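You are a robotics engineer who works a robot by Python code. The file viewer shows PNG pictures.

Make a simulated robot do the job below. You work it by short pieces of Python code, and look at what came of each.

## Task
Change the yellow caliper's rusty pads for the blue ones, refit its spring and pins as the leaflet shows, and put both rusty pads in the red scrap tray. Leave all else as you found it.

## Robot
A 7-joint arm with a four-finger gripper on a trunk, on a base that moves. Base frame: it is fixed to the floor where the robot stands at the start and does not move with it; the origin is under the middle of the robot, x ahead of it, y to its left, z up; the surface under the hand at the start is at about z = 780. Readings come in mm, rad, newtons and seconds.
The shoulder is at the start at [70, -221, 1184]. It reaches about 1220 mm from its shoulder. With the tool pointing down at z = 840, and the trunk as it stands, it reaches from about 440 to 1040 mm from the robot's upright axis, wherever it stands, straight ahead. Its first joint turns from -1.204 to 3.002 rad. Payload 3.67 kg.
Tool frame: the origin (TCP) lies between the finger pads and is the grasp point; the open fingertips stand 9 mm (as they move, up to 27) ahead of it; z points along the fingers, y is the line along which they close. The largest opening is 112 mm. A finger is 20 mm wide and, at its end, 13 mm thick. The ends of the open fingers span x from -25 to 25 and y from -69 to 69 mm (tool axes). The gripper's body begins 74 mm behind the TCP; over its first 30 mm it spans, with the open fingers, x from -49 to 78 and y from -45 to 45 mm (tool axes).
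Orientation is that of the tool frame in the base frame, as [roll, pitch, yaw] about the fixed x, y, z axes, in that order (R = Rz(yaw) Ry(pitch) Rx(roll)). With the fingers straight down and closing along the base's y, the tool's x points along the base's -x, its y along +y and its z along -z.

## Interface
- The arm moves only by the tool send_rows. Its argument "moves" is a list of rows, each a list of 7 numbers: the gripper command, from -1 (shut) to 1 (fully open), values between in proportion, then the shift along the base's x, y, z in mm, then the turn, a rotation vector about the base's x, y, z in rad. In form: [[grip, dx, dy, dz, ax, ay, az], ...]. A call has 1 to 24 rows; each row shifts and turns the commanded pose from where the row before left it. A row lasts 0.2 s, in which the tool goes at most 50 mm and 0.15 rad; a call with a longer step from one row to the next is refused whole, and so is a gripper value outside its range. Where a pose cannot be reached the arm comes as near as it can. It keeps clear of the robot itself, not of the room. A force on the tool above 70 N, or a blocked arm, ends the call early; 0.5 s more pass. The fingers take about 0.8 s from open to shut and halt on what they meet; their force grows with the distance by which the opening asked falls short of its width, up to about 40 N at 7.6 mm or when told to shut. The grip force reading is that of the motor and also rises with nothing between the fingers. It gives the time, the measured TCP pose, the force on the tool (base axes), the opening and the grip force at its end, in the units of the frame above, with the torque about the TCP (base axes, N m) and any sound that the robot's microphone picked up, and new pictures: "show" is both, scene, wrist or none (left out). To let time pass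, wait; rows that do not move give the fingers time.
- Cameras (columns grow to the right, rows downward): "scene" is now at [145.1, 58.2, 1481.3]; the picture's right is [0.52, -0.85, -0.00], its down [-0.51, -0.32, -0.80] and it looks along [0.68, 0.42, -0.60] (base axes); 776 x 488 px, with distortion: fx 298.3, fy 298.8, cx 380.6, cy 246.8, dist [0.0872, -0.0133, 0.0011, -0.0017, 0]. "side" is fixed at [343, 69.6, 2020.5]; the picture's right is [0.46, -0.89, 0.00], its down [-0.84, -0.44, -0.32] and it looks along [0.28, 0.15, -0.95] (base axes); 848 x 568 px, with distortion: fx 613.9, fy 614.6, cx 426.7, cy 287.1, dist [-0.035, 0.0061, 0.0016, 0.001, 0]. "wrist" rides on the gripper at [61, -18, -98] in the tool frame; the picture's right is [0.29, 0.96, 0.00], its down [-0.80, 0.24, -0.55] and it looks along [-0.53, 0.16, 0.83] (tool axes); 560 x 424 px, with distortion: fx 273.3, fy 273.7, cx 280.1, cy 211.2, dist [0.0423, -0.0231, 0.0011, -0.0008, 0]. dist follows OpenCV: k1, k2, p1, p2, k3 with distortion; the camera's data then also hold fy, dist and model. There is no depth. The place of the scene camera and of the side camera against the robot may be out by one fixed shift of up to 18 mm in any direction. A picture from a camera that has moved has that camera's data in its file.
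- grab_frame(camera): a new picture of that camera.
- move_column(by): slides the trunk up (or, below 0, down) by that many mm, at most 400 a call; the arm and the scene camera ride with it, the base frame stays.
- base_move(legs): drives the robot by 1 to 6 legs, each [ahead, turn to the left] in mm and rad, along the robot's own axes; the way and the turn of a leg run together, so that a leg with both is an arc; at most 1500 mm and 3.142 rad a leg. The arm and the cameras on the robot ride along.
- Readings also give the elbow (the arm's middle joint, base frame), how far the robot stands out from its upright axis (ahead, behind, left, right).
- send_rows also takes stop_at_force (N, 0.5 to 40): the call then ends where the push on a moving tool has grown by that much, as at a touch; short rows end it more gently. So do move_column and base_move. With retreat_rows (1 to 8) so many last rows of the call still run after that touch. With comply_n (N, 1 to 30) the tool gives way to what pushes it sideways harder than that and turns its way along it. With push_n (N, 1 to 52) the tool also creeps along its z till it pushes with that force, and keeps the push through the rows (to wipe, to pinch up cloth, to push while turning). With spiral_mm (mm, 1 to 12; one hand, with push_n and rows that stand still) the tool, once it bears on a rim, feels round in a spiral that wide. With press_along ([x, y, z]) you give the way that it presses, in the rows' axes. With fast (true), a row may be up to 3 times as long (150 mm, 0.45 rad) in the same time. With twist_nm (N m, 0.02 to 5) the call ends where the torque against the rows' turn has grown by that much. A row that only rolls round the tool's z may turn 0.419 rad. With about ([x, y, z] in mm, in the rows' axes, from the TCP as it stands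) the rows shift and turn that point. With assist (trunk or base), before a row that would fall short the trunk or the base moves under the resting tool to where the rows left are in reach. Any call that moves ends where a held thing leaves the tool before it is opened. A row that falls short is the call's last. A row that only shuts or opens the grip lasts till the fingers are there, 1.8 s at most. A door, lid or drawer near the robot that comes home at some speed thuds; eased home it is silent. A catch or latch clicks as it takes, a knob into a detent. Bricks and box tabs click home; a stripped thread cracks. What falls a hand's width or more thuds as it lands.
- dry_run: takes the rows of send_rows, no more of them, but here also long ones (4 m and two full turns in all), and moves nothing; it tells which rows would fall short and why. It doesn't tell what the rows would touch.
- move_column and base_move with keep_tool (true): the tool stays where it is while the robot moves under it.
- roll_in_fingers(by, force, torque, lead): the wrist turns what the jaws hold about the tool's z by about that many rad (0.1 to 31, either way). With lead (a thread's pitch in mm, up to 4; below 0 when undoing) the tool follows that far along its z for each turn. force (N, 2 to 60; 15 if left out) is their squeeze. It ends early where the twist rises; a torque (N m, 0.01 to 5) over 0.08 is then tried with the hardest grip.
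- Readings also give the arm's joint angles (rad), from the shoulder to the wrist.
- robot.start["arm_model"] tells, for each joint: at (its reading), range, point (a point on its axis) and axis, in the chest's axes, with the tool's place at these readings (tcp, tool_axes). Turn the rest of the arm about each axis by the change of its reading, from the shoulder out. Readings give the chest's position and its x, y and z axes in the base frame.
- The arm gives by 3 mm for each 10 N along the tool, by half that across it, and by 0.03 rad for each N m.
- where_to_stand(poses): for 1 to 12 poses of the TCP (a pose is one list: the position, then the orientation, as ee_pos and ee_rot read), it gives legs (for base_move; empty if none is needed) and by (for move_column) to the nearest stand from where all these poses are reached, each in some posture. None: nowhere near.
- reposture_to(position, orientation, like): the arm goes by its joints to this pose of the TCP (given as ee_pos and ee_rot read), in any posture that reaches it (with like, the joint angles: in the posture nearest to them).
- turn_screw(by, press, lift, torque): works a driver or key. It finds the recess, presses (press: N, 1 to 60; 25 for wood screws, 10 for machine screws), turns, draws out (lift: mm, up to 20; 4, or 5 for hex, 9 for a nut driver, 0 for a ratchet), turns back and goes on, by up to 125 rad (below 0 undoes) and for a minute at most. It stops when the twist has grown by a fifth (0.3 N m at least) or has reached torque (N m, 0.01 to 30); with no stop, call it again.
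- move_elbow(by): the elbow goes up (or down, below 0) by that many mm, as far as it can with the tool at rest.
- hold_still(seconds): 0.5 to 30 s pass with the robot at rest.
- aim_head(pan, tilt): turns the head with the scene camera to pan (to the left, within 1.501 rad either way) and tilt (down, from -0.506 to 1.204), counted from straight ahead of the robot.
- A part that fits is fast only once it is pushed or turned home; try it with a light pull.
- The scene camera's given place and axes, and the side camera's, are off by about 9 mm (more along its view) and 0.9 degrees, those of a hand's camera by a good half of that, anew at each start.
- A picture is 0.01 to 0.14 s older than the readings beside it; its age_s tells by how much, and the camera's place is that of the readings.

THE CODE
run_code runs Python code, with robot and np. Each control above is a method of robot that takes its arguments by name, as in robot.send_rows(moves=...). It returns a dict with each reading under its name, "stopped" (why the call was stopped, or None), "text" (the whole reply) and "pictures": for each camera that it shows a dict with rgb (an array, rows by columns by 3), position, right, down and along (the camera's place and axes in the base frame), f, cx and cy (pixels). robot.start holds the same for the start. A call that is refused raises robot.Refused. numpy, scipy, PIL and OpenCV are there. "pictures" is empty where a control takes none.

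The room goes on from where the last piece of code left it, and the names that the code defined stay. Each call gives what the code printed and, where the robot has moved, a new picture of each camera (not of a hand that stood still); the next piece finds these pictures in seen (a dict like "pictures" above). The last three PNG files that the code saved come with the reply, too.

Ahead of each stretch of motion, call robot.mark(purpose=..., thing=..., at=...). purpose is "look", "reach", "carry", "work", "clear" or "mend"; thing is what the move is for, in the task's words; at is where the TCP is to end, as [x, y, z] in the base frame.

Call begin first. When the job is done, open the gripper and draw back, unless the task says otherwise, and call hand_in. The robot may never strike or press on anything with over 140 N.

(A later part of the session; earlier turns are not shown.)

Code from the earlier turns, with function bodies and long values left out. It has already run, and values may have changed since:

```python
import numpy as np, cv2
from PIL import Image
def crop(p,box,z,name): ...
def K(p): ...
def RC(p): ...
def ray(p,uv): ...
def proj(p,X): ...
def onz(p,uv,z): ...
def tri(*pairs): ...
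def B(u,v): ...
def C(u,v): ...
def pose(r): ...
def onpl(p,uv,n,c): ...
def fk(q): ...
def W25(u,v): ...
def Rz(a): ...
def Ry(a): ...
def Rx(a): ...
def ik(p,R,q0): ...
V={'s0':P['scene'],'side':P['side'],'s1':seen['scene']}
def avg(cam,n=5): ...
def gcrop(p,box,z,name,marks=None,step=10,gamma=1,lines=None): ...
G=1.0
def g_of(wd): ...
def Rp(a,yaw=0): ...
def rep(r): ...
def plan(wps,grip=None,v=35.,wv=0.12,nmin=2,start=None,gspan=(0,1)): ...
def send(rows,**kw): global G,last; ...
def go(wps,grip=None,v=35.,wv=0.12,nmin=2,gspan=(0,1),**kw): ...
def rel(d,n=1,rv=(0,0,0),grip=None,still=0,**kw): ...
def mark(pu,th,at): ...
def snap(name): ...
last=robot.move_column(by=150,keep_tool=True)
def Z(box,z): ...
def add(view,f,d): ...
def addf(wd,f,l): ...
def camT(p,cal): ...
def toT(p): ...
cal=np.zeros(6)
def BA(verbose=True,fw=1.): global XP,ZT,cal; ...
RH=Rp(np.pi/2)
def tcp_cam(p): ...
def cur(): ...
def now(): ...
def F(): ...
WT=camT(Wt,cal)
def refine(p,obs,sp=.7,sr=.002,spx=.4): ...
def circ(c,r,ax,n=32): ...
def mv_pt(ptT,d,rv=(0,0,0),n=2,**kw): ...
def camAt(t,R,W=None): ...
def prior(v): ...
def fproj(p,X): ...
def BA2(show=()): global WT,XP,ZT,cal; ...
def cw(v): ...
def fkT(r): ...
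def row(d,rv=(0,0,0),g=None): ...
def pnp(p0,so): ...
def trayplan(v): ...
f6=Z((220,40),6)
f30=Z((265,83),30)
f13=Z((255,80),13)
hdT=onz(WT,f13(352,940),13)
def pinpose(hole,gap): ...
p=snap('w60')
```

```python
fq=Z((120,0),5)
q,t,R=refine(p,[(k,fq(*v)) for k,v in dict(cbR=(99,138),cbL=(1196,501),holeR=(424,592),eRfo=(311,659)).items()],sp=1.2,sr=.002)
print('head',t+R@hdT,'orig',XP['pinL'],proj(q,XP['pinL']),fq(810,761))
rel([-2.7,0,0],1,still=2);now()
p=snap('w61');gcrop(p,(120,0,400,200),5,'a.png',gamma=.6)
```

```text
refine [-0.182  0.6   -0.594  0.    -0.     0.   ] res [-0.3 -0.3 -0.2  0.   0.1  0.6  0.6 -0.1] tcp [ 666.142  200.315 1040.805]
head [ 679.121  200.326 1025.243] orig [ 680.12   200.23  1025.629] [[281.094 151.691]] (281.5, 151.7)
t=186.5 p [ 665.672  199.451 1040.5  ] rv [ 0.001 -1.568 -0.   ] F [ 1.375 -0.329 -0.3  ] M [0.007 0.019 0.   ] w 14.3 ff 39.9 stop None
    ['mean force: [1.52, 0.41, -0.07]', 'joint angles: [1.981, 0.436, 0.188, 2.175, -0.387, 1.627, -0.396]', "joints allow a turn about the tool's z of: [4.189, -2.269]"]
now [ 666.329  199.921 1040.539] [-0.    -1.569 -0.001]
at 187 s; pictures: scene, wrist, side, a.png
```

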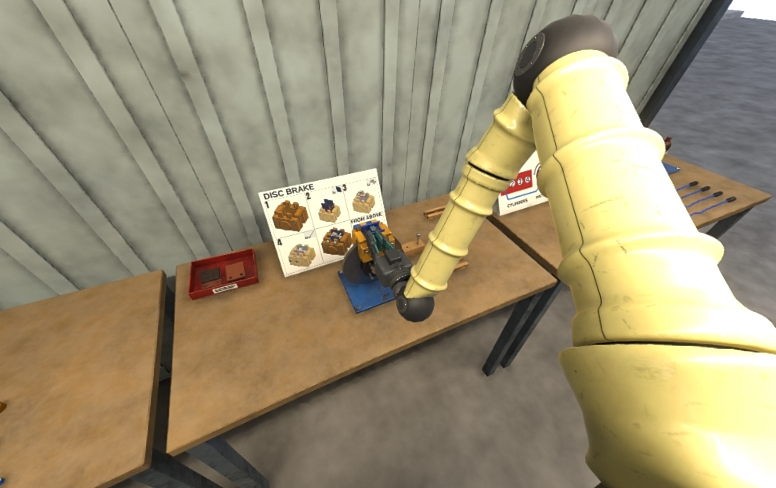

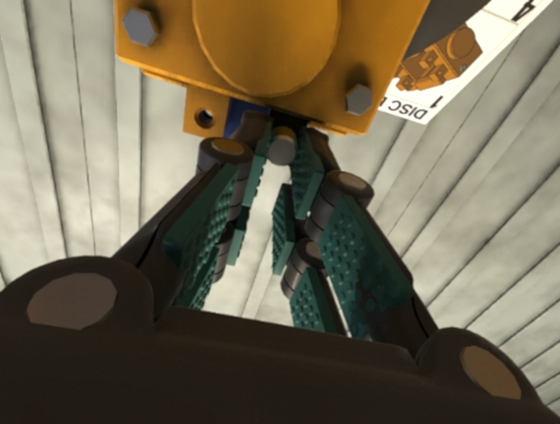

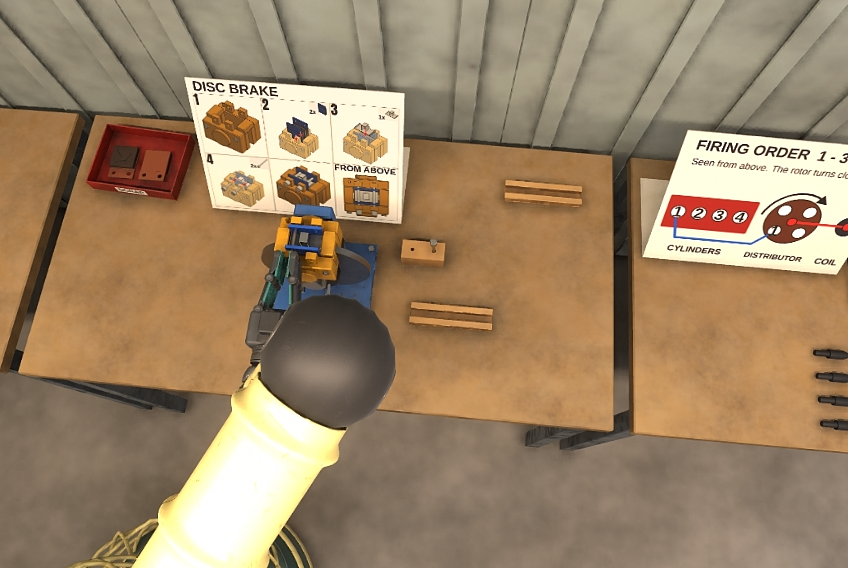

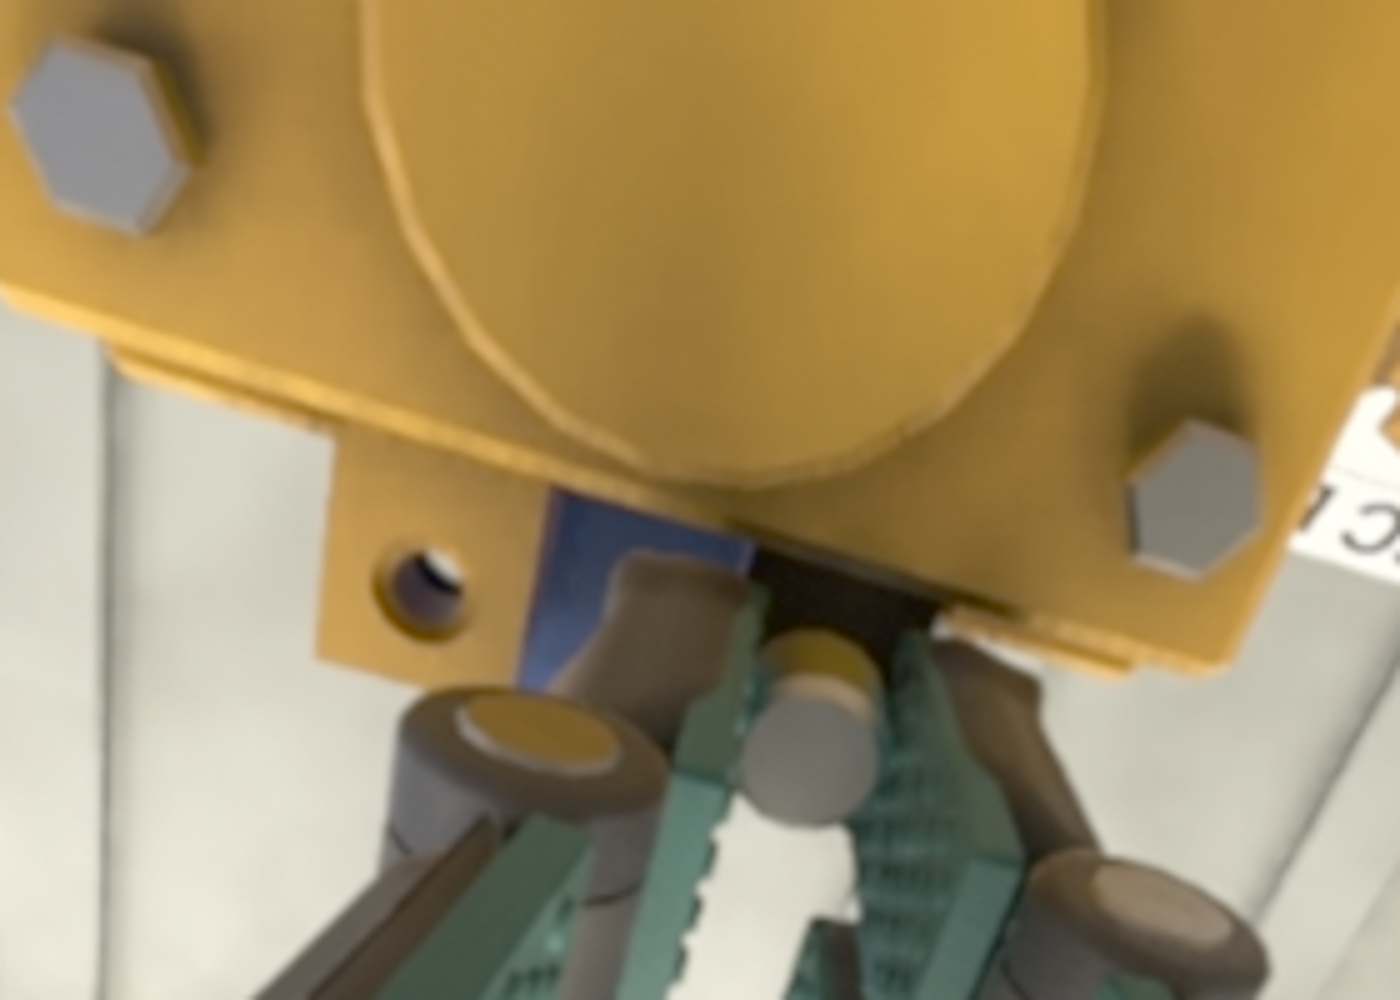

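```python
t,R=cur();mark('clear','left pin',t-[25,0,0]);rel([0,0,0],grip=g_of(21))
hd=XP['headR'];lean=(hd-XP['hR'])/(hd[2]-801);print(lean)
RgR=Rp(-lean[0]*.8);gpR=np.array([hd[0],(hd[1]+2*XP['hR'][1])/3,hd[2]])-RgR@np.array([15,0,15.5]);print(gpR)
mark('reach','right pin',gpR)
go([([640,198,1042],RH),([630,100,1032],Rp(1.1)),([735,-10,985],Rp(.42)),(gpR+[0,0,24],RgR)],grip=g_of(25),gspan=(.4,.8));now()
p=snap('w62');gcrop(p,(220,40,420,200),6,'a.png',gamma=.8,marks=proj(cw('w62'),[XP[k] for k in('headR','hL','blFR','blFL','blBL')]))
V['side62']=avg('side')
im=Image.new('RGB',(1400,800));
for i,k in enumerate(('side','side62')): im.paste(Image.fromarray(V[k]['rgb']).crop((270,205,340,285)).resize((700,800),Image.BICUBIC),(700*i,0))
im.save('b.png')
```

```text
t=187.1 p [ 665.055  200.879 1041.2  ] rv [ 0.   -1.57 -0.  ] F [ 0.335 -0.24   0.6  ] M [-0.024 -0.034  0.04 ] w 20.7 ff 0.1 stop None
    ['mean force: [0.5, 0.45, 0.23]', 'joint angles: [1.981, 0.436, 0.19, 2.175, -0.387, 1.628, -0.398]', "joints allow a turn about the tool's z of: [4.189, -2.269]"]
[-0.008  0.018  0.743]
[825.624 -38.949 887.433]
t=191.2 p [826.436 -40.481 913.6  ] rv [ 0.001 -0.005  0.006] F [ 0.633 -0.573 -0.4  ] M [ 0.028  0.043 -0.03 ] w 23.4 ff 0.1 stop None
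    ['joint angles: [1.869, 0.393, 0.124, 1.072, -0.321, -0.803, -0.204]', "joints allow a turn about the tool's z of: [3.84, -3.142]"]
now [826.063 -40.197 913.635] [ 0.    -0.006  0.005]
at 191 s; pictures: scene, wrist, side, a.png, b.png
```

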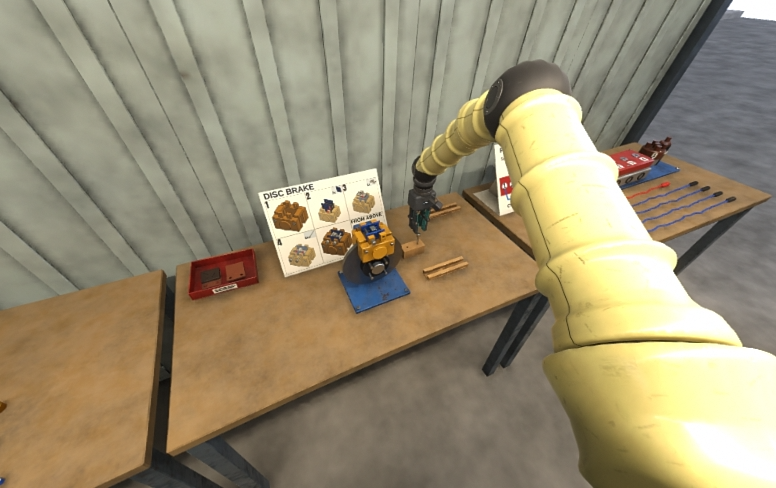

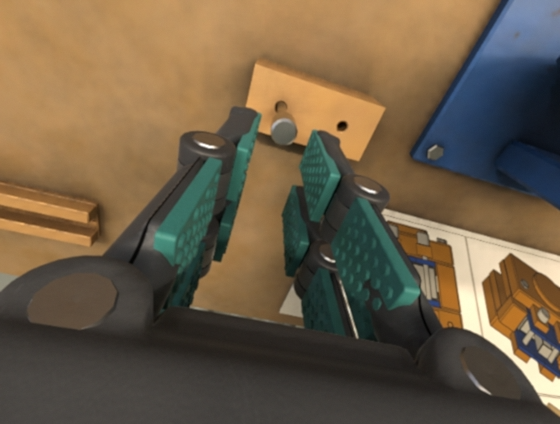

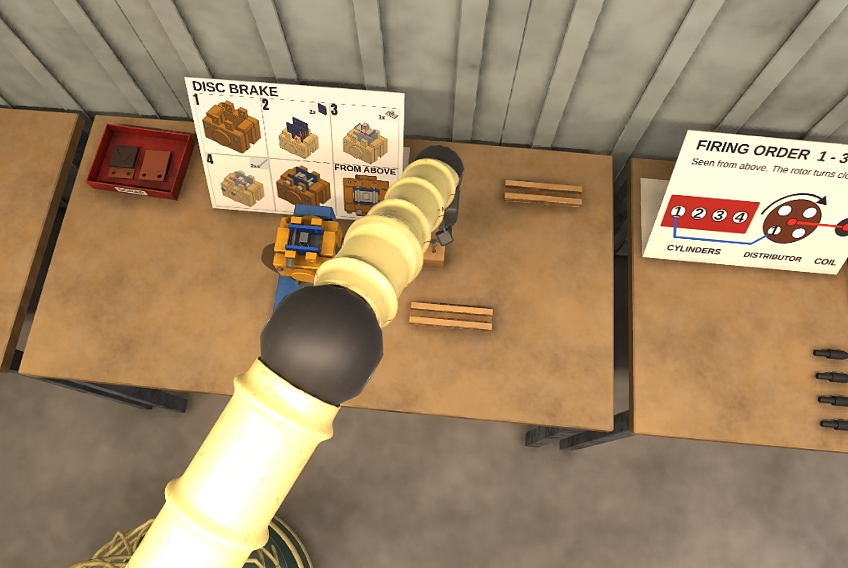

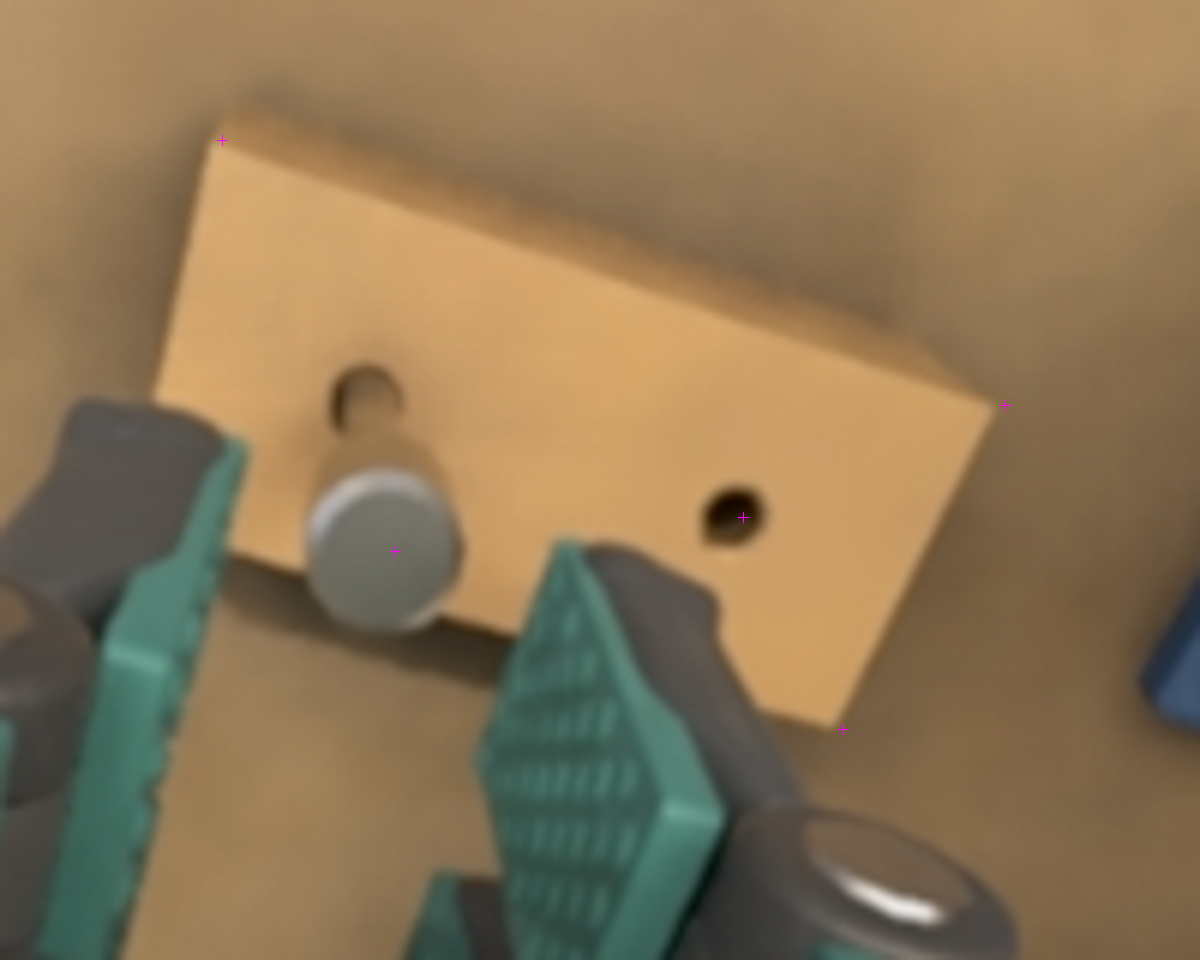

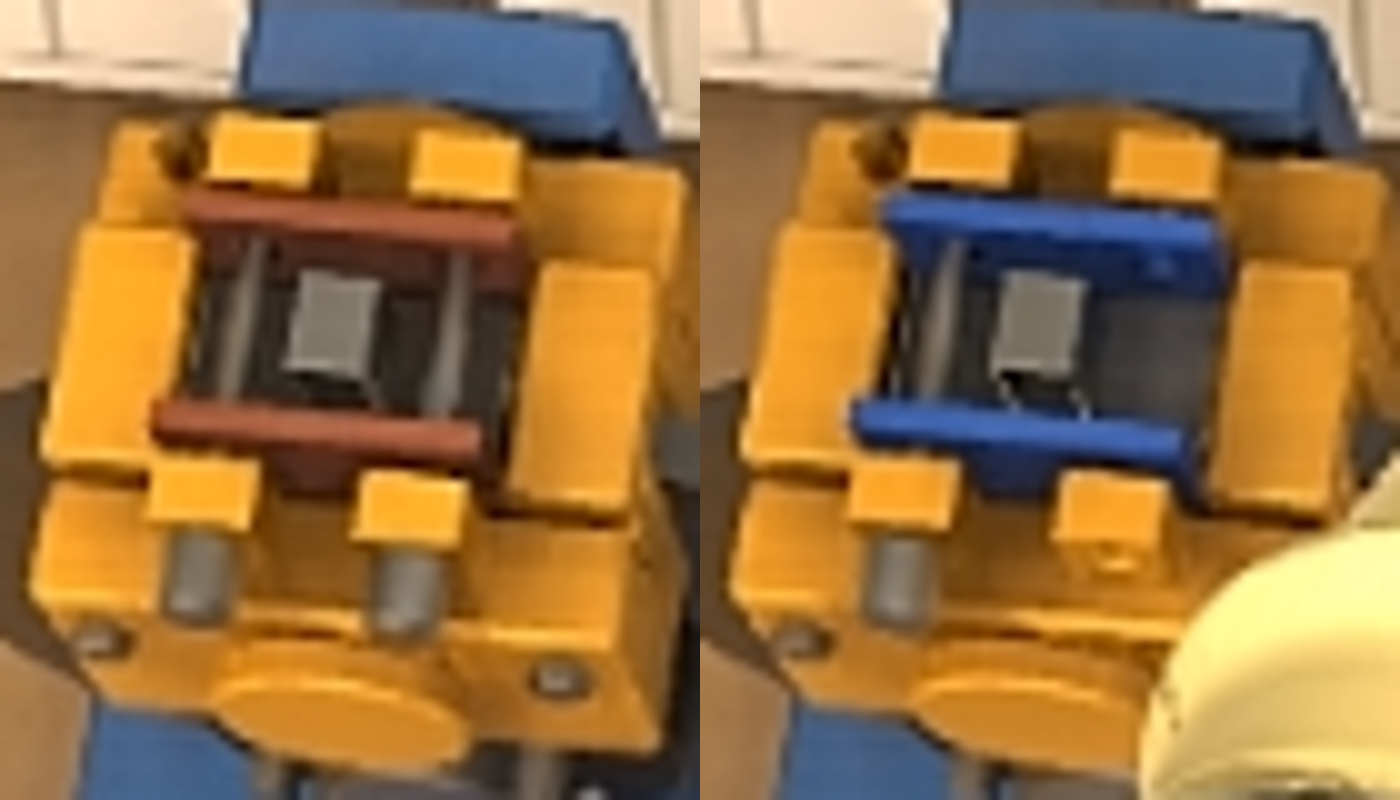

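```python
ob=dict(headR=(385,558),hR=(366,403),hL=(734,516),blFR=(213,141),blFL=(997,408),blBL=(834,729))
q,t,R=refine(p,[(k,f6(*v)) for k,v in ob.items()],sp=1.2,sr=.002)
dd=gpR-t;print(dd);dd[2]=-24.3;assert np.abs(dd[:2]).max()<3
send([row([dd[0]/2,dd[1]/2,dd[2]/6])]*2+[row([0,0,dd[2]/6])]*4,stop_at_force=5)
rel([0,0,0],grip=-1,still=1);t,R=now();p=snap('w63');zh=t[2]-XP['headR'][2];print(zh)
if abs(last['width']-14)<.8:
    mark('carry','right pin',[665,164.4,1041])
    rel([0,0,49],8,stop_at_force=8);now()
    p=snap('w64');gcrop(p,(255,80,310,170),13,'a.png');gcrop(p,(265,83,300,118),30,'b.png')
```

```text
refine [ 0.332 -0.153 -0.02   0.001 -0.001 -0.   ] res [-0.1 -0.5  0.1 -0.1  0.1  0.5 -0.1  0.3 -0.2 -0.2  0.2  0.3] tcp [825.574 -39.531 913.683]
[  0.05    0.582 -26.25 ]
t=192.9 p [824.111 -39.561 888.9  ] rv [ 0.001 -0.005  0.006] F [-0.074 -0.186  0.1  ] M [-0.041 -0.048 -0.01 ] w 23.4 ff 0.0 stop None
    ['joint angles: [1.827, 0.389, 0.131, 1.047, -0.316, -0.787, -0.209]', "joints allow a turn about the tool's z of: [3.84, -3.142]"]
t=193.7 p [824.502 -39.931 889.1  ] rv [ 0.001 -0.005  0.006] F [-1.133  0.126 -0.9  ] M [ 0.    0.   -0.05] w 14.1 ff 40.3 stop None
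    ['mean force: [-0.04, 0.04, 0.16]', 'joint angles: [1.827, 0.391, 0.131, 1.045, -0.314, -0.787, -0.209]', "joints allow a turn about the tool's z of: [3.84, -3.142]"]
now [825.091 -39.932 888.204] [ 0.    -0.005  0.006]
16.367287274901173
t=196.0 p [824.15  -40.006 936.7  ] rv [ 0.001 -0.005  0.006] F [-0.056  0.13  -0.2  ] M [-0.011 -0.028  0.   ] w 14.1 ff 39.9 stop None
    ['joint angles: [1.911, 0.391, 0.11, 1.1, -0.318, -0.813, -0.202]', "joints allow a turn about the tool's z of: [3.84, -3.142]"]
now [824.316 -39.819 937.363] [-0.    -0.006  0.005]
at 196 s; pictures: scene, wrist, side, a.png, b.png
```

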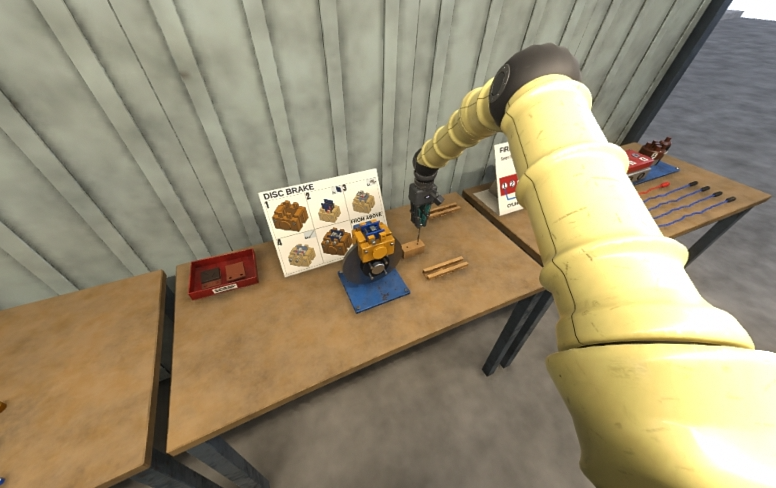

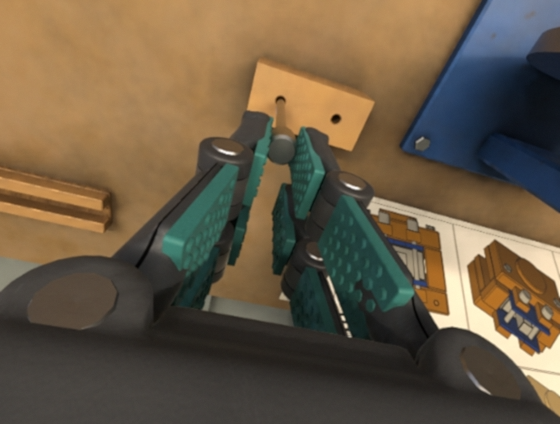

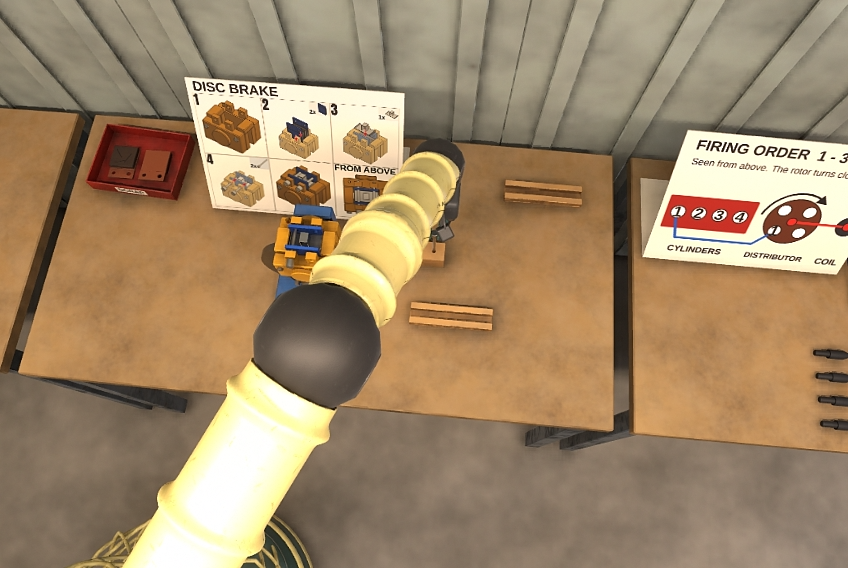

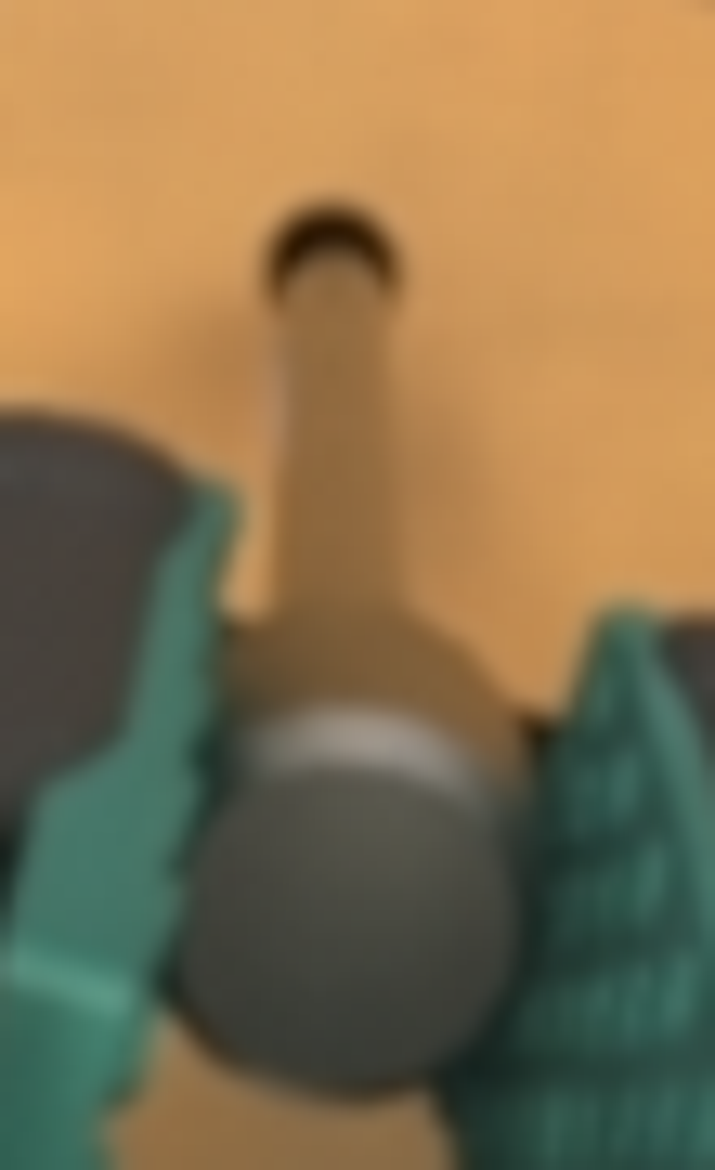

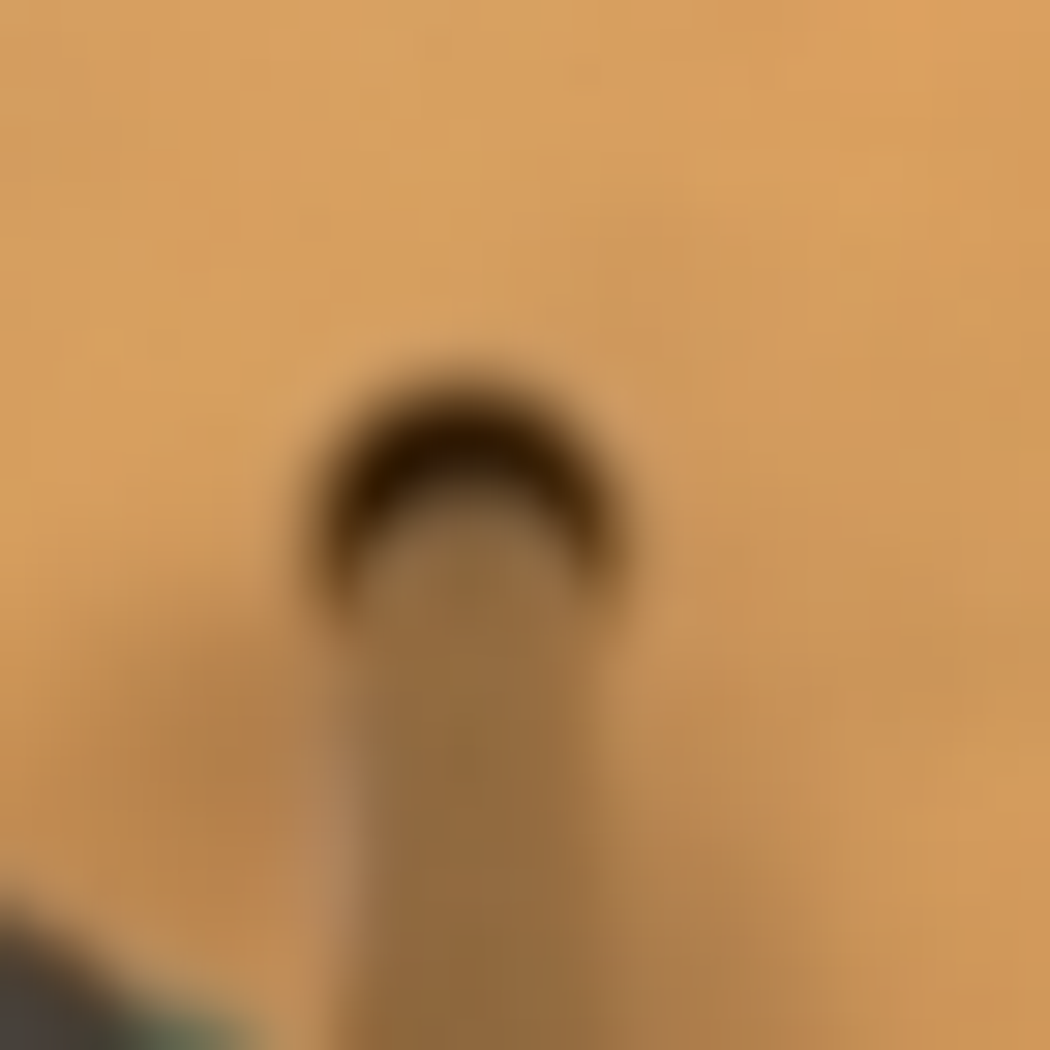

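```python
tipT=onz(WT,f30(470,600),106); hdT=onz(WT,f13(345,925),16.5)
print(tipT,hdT)
tg_,Rr=pinpose(XP['holeR'],10)
print(tg_,Rr)
print(XP)
print(cur(), G)
```

```text
[ 14.914  -0.148 106.   ] [14.658  0.087 16.5  ]
[ 577.689  164.366 1040.441] [[ 0.002 -0.002  1.   ]
 [ 0.     1.     0.002]
 [-1.    -0.     0.002]]
{'bLL': array([686.771, -12.703, 860.53 ]), 'bLR': array([686.849, -71.036, 860.55 ]), 'bRL': array([ 686.623, -102.847,  860.568]), 'bRR': array([ 686.8  , -161.086,  860.546]), 'blBL': array([832.093,  28.568, 819.164]), 'blBR': array([831.691, -62.122, 819.145]), 'blFL': array([791.569,  28.312, 819.12 ]), 'blFR': array([791.596, -61.886, 819.139]), 'cbL': array([681.876, 223.378, 997.312]), 'cbR': array([681.307, 141.466, 997.48 ]), 'eLbi': array([ 705.865,  191.388, 1034.416]), 'eLbo': array([ 705.955,  209.476, 1034.408]), 'eLfi': array([ 693.781,  191.268, 1034.345]), 'eLfo': array([ 693.798,  209.327, 1034.401]), 'eRbi': array([ 705.906,  173.745, 1034.394]), 'eRbo': array([ 705.734,  155.57 , 1034.474]), 'eRfi': array([ 693.493,  173.777, 1034.478]), 'eRfo': array([ 693.681,  155.515, 1034.374]), 'hL': array([811.307,   5.489, 819.211]), 'hR': array([811.29 , -39.37 , 819.184]), 'kbL': array([ 740.427,  189.576, 1036.748]), 'kbR': array([ 740.542,  175.394, 1036.593]), 'kfL': array([ 720.75 ,  189.765, 1037.836]), 'kfR': array([ 720.572,  175.784, 1038.549]), 'lBL': array([880.899, 456.316, 785.886]), 'lBR': array([882.269,  37.998, 783.609]), 'pinL': array([ 680.12 ,  200.23 , 1025.629]), 'pinR': array([ 679.908,  164.15 , 1025.724]), 'rLbi': array([ 769.241,  191.195, 1034.459]), 'rLbo': array([ 769.455,  209.458, 1034.404]), 'rLfi': array([ 757.341,  191.185, 1034.381]), 'rLfo': array([ 757.597,  209.316, 1034.355]), 'rRbi': array([ 769.582,  173.738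, 1034.41 ]), 'rRbo': array([ 769.305,  155.559, 1034.374]), 'rRfi': array([ 757.461,  173.832, 1034.46 ]), 'rRfo': array([ 757.377,  155.538, 1034.436]), 'rkFL': array([659.455,  -1.476, 796.345]), 'rkFR': array([ 659.421, -172.036,  796.128]), 'holeR': array([ 693.719,  164.413, 1025.739]), 'oBbL': array([ 753.585,  211.455, 1037.228]), 'oBbR': array([ 753.912,  153.811, 1037.227]), 'oBfL': array([ 748.765,  211.206, 1037.313]), 'oBfR': array([ 748.688,  153.626, 1037.317]), 'oFbL': array([ 714.331,  211.269, 1037.28 ]), 'oFbR': array([ 714.41 ,  154.153, 1037.374]), 'oFfL': array([ 709.364,  211.033, 1037.289]), 'oFfR': array([ 709.494,  153.932, 1037.323]), 'holeL': array([ 693.725,  200.456, 1025.794]), 'headR': array([810.724, -38.107, 871.837]), 'sFR': array([598.615,  -1.751, 781.   ]), 'sFL': array([598.921,  53.103, 781.   ]), 'skfR': array([605.486,  18.959, 802.3  ]), 'skfL': array([605.34 ,  32.139, 802.3  ]), 'skbR': array([622.762,  18.548, 802.3  ]), 'skbL': array([623.07 ,  32.276, 802.3  ]), 'sB': array([629.187,  16.047, 781.   ]), 'headL': array([810.602,   5.917, 871.935])}
(array([824.316, -39.819, 937.363]), array([[-1.   , -0.005,  0.006],
       [-0.005,  1.   , -0.   ],
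       [-0.006, -0.   , -1.   ]])) -1
at 196 s; pictures: none, as the robot has not moved
```

```python
rows=plan([([800,-35,968],Rp(.1)),([715,-15,1000],Rp(.48)),([606,48,1038],Rp(1.08)),([574,115,1048],Rp(1.45)),([573,150,1043],Rr),(tg_,Rr)])
print(len(rows))
dr=robot.dry_run(moves=rows[:24]); print(dr['text'])
```

```text
16
every row is in reach
at 196 s; pictures: scene, wrist, side
```

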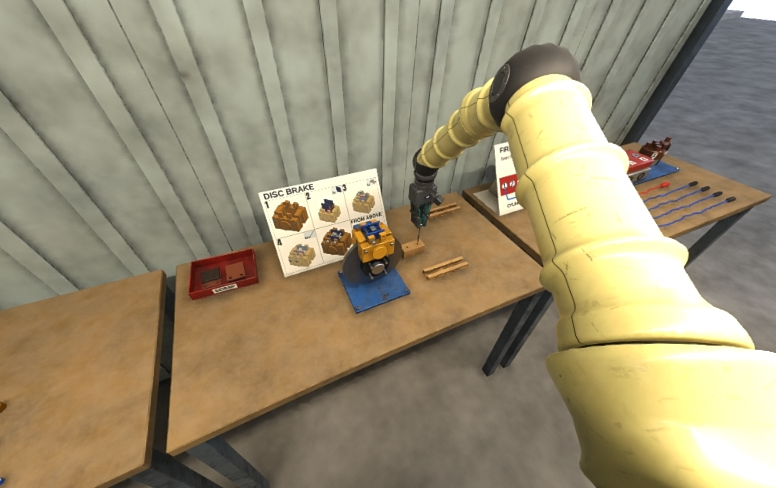

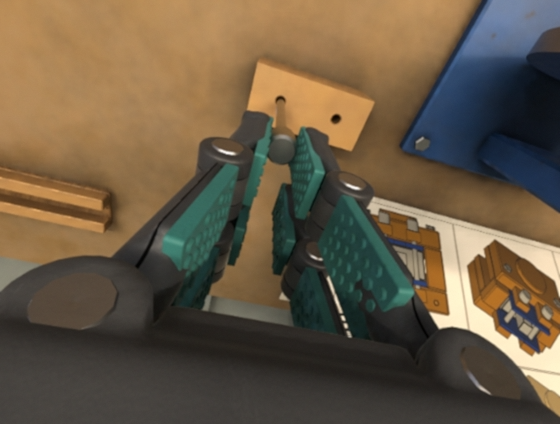

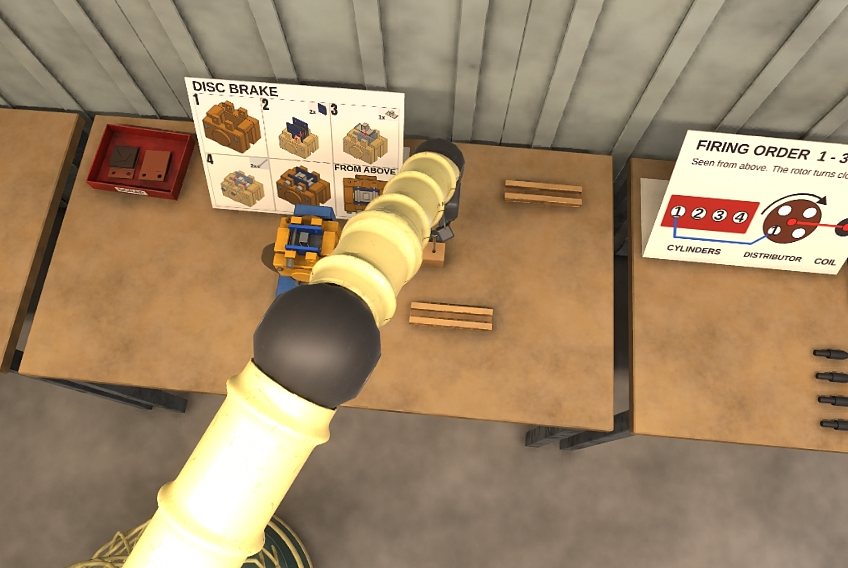

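```python
mark('carry','right pin',tg_)
send(rows)
now()
p=snap('w65')
p0=toT(camT(p,cal))
keys=['cbR','cbL','holeR','pinL','eRfo','eRfi','eLfi','eLfo']
for k in keys: print(k,proj(p0,XP[k])[0])
print('tip',proj(WT,tipT),'hd',proj(WT,hdT))
gcrop(p,(220,40,360,190),8,'a.png',marks=[proj(p0,XP[k])[0] for k in keys]+[proj(WT,tipT)[0]],gamma=.7)
gcrop(p,(220,40,360,190),8,'b.png',gamma=.7)
gcrop(p,(265,83,300,118),30,'c.png',gamma=.7)
```

```text
t=199.6 p [ 577.365  164.936 1042.6  ] rv [ 0.002 -1.571 -0.005] F [ 0.056 -0.13  -0.6  ] M [0.004 0.009 0.   ] w 14.1 ff 40.1 stop None
    ['joint angles: [1.972, 0.637, 0.148, 2.32, -0.585, 1.691, -0.525]', "joints allow a turn about the tool's z of: [4.014, -2.967]"]
now [ 577.338  164.939 1041.552] [ 0.003 -1.571 -0.005]
cbR [257.06   46.436]
cbL [374.786  85.752]
holeR [279.582  99.125]
pinL [327.527 118.046]
eRfo [264.978 107.371]
eRfi [288.198 114.655]
eLfi [309.887 120.928]
eLfo [331.633 127.534]
tip [[280.167 102.5  ]] hd [[281.038 150.654]]
at 200 s; pictures: scene, wrist, side, a.png, b.png, c.png
```

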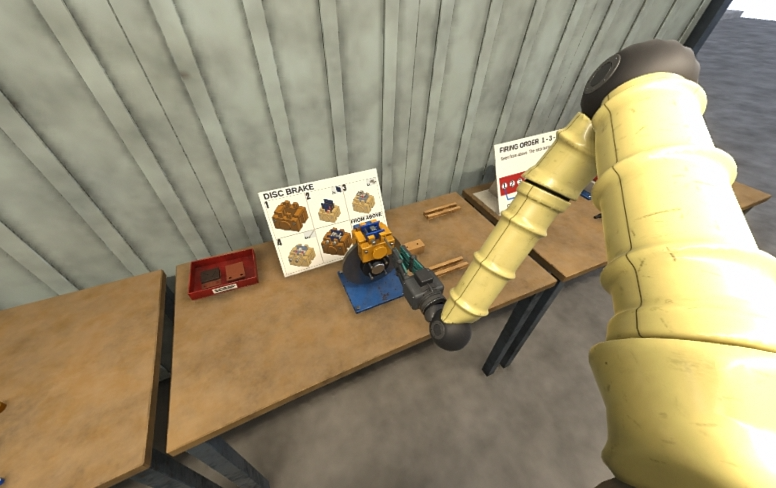

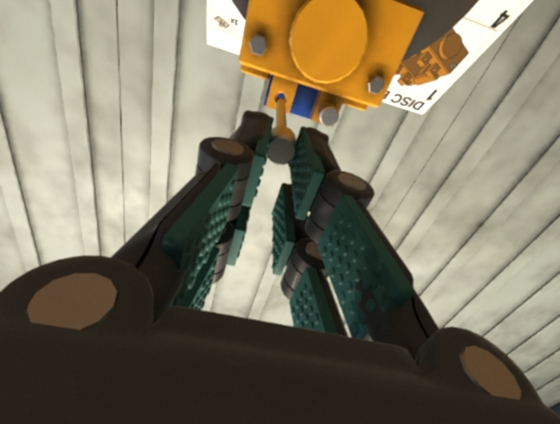

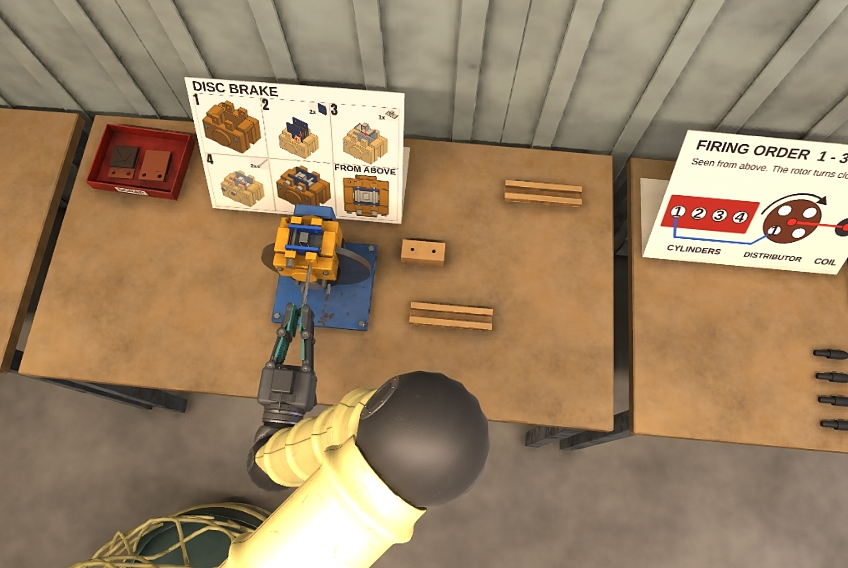

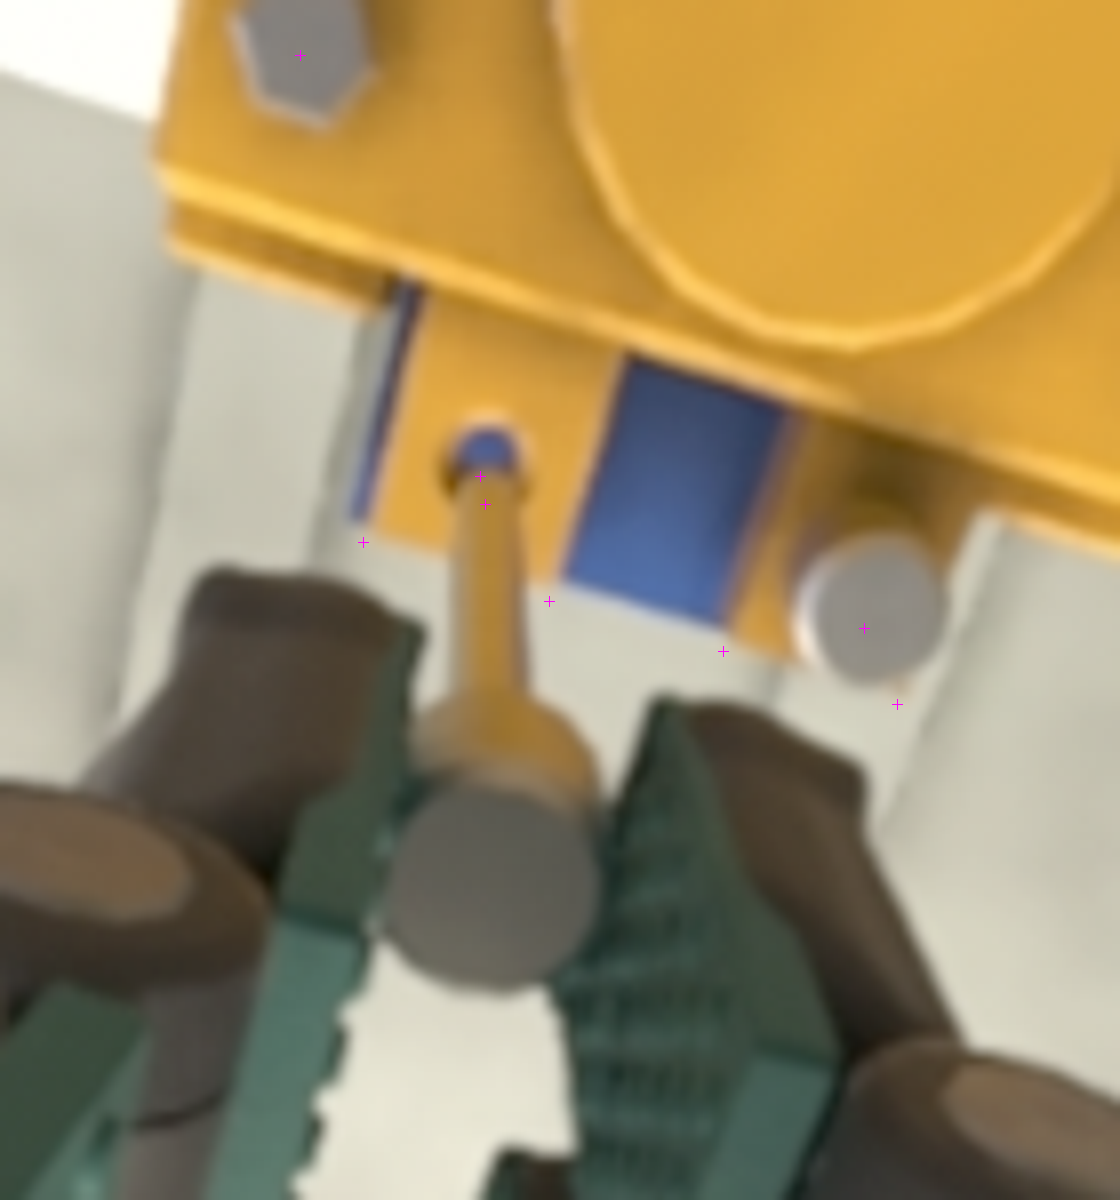

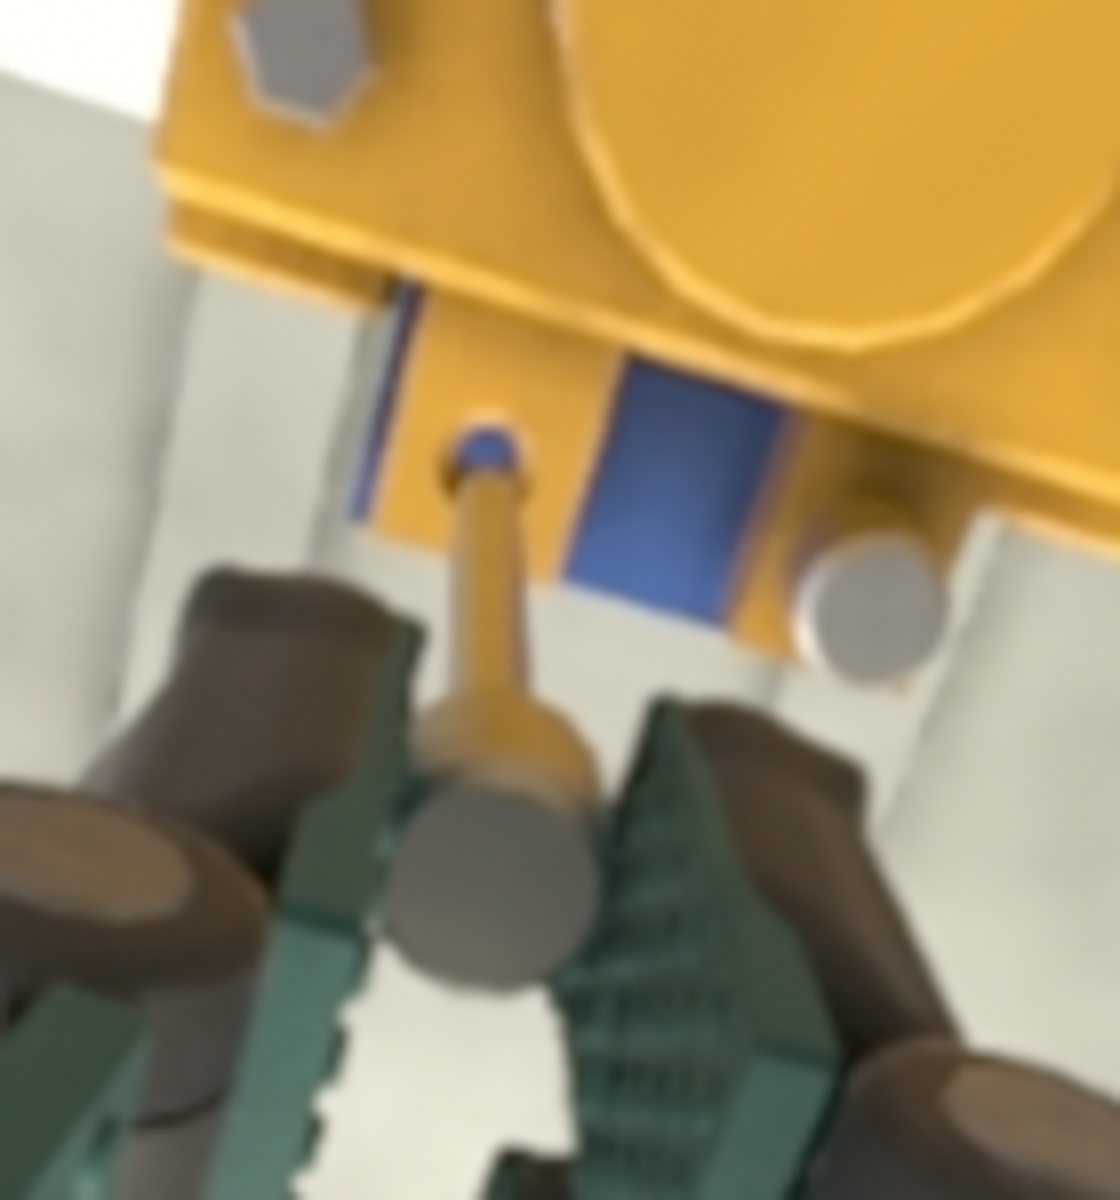

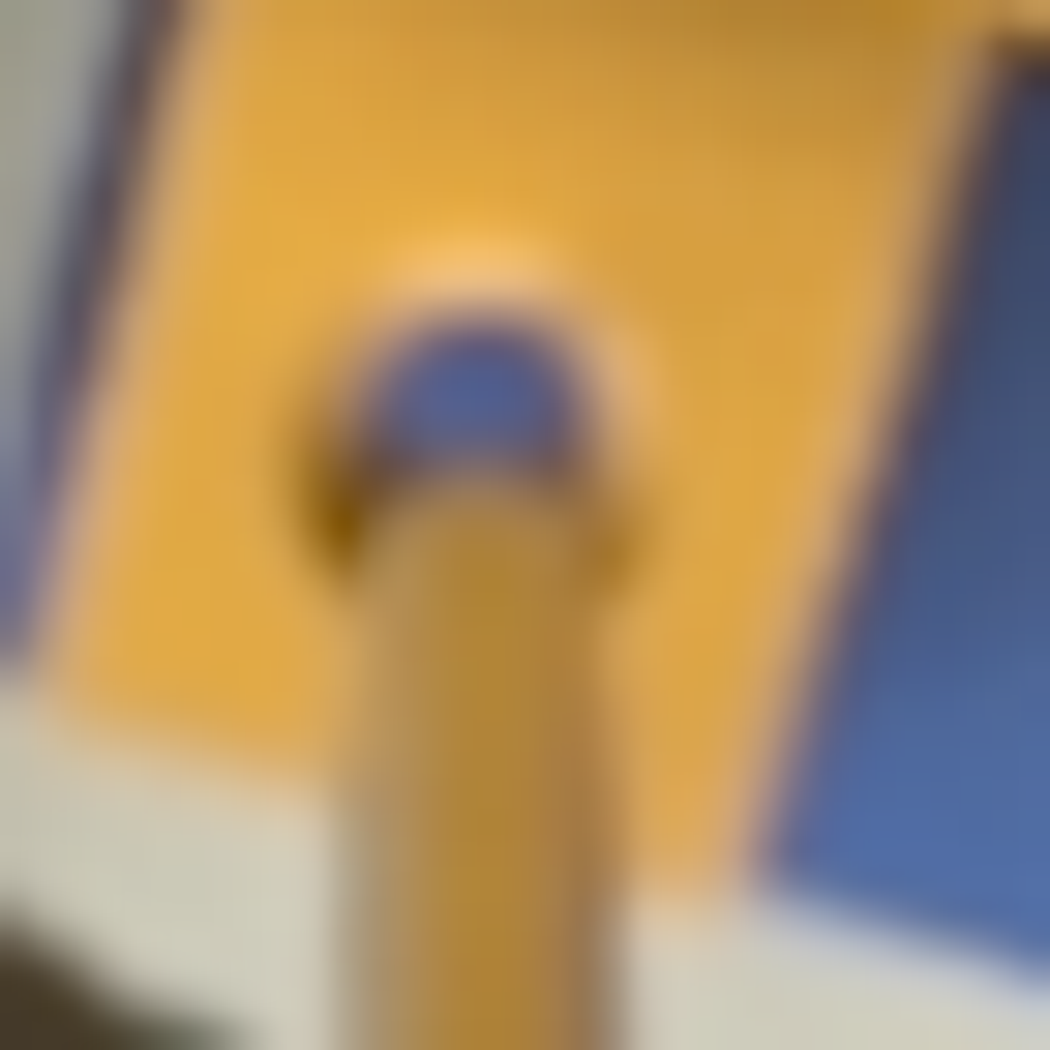

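```python
f8=Z((220,40),8)
gcrop(p,(360,70,395,105),20,'a.png',gamma=.7)
gcrop(p,(242,27,277,62),20,'b.png',gamma=.7)
obs=[('holeR',f30(478,435)),('pinL',f8(875,610)),('eRfo',f8(368,526)),('eRfi',f8(562,582)),('eLfi',f8(724,632)),('cbR',f8(302,42))]
q,t,R=refine(p,obs,sp=1.2,sr=.002)
tip2=onz(WT,f30(478,605),106); hd2=onz(WT,f8(491,888),16.5)
print(tipT,tip2,hdT,hd2)
print('dd',XP['holeR']-(t+R@tipT),XP['holeR']-(t+R@tip2),'head',XP['holeR']-(t+R@hd2))
```

```text
refine [-0.427  1.345 -0.251  0.001  0.001 -0.001] res [-0.1  0.  -0.6  0.1  0.2  0.1 -0.8  0.4  0.6  0.4  0.6 -0.7] tcp [ 576.281  164.716 1041.7  ]
[ 14.914  -0.148 106.   ] [ 14.861   0.065 106.   ] [14.658  0.087 16.5  ] [14.705 -0.002 16.5  ]
dd [11.408 -0.23  -1.263] [11.408 -0.442 -1.317] head [100.908  -0.398  -1.29 ]
at 200 s; pictures: a.png, b.png
```

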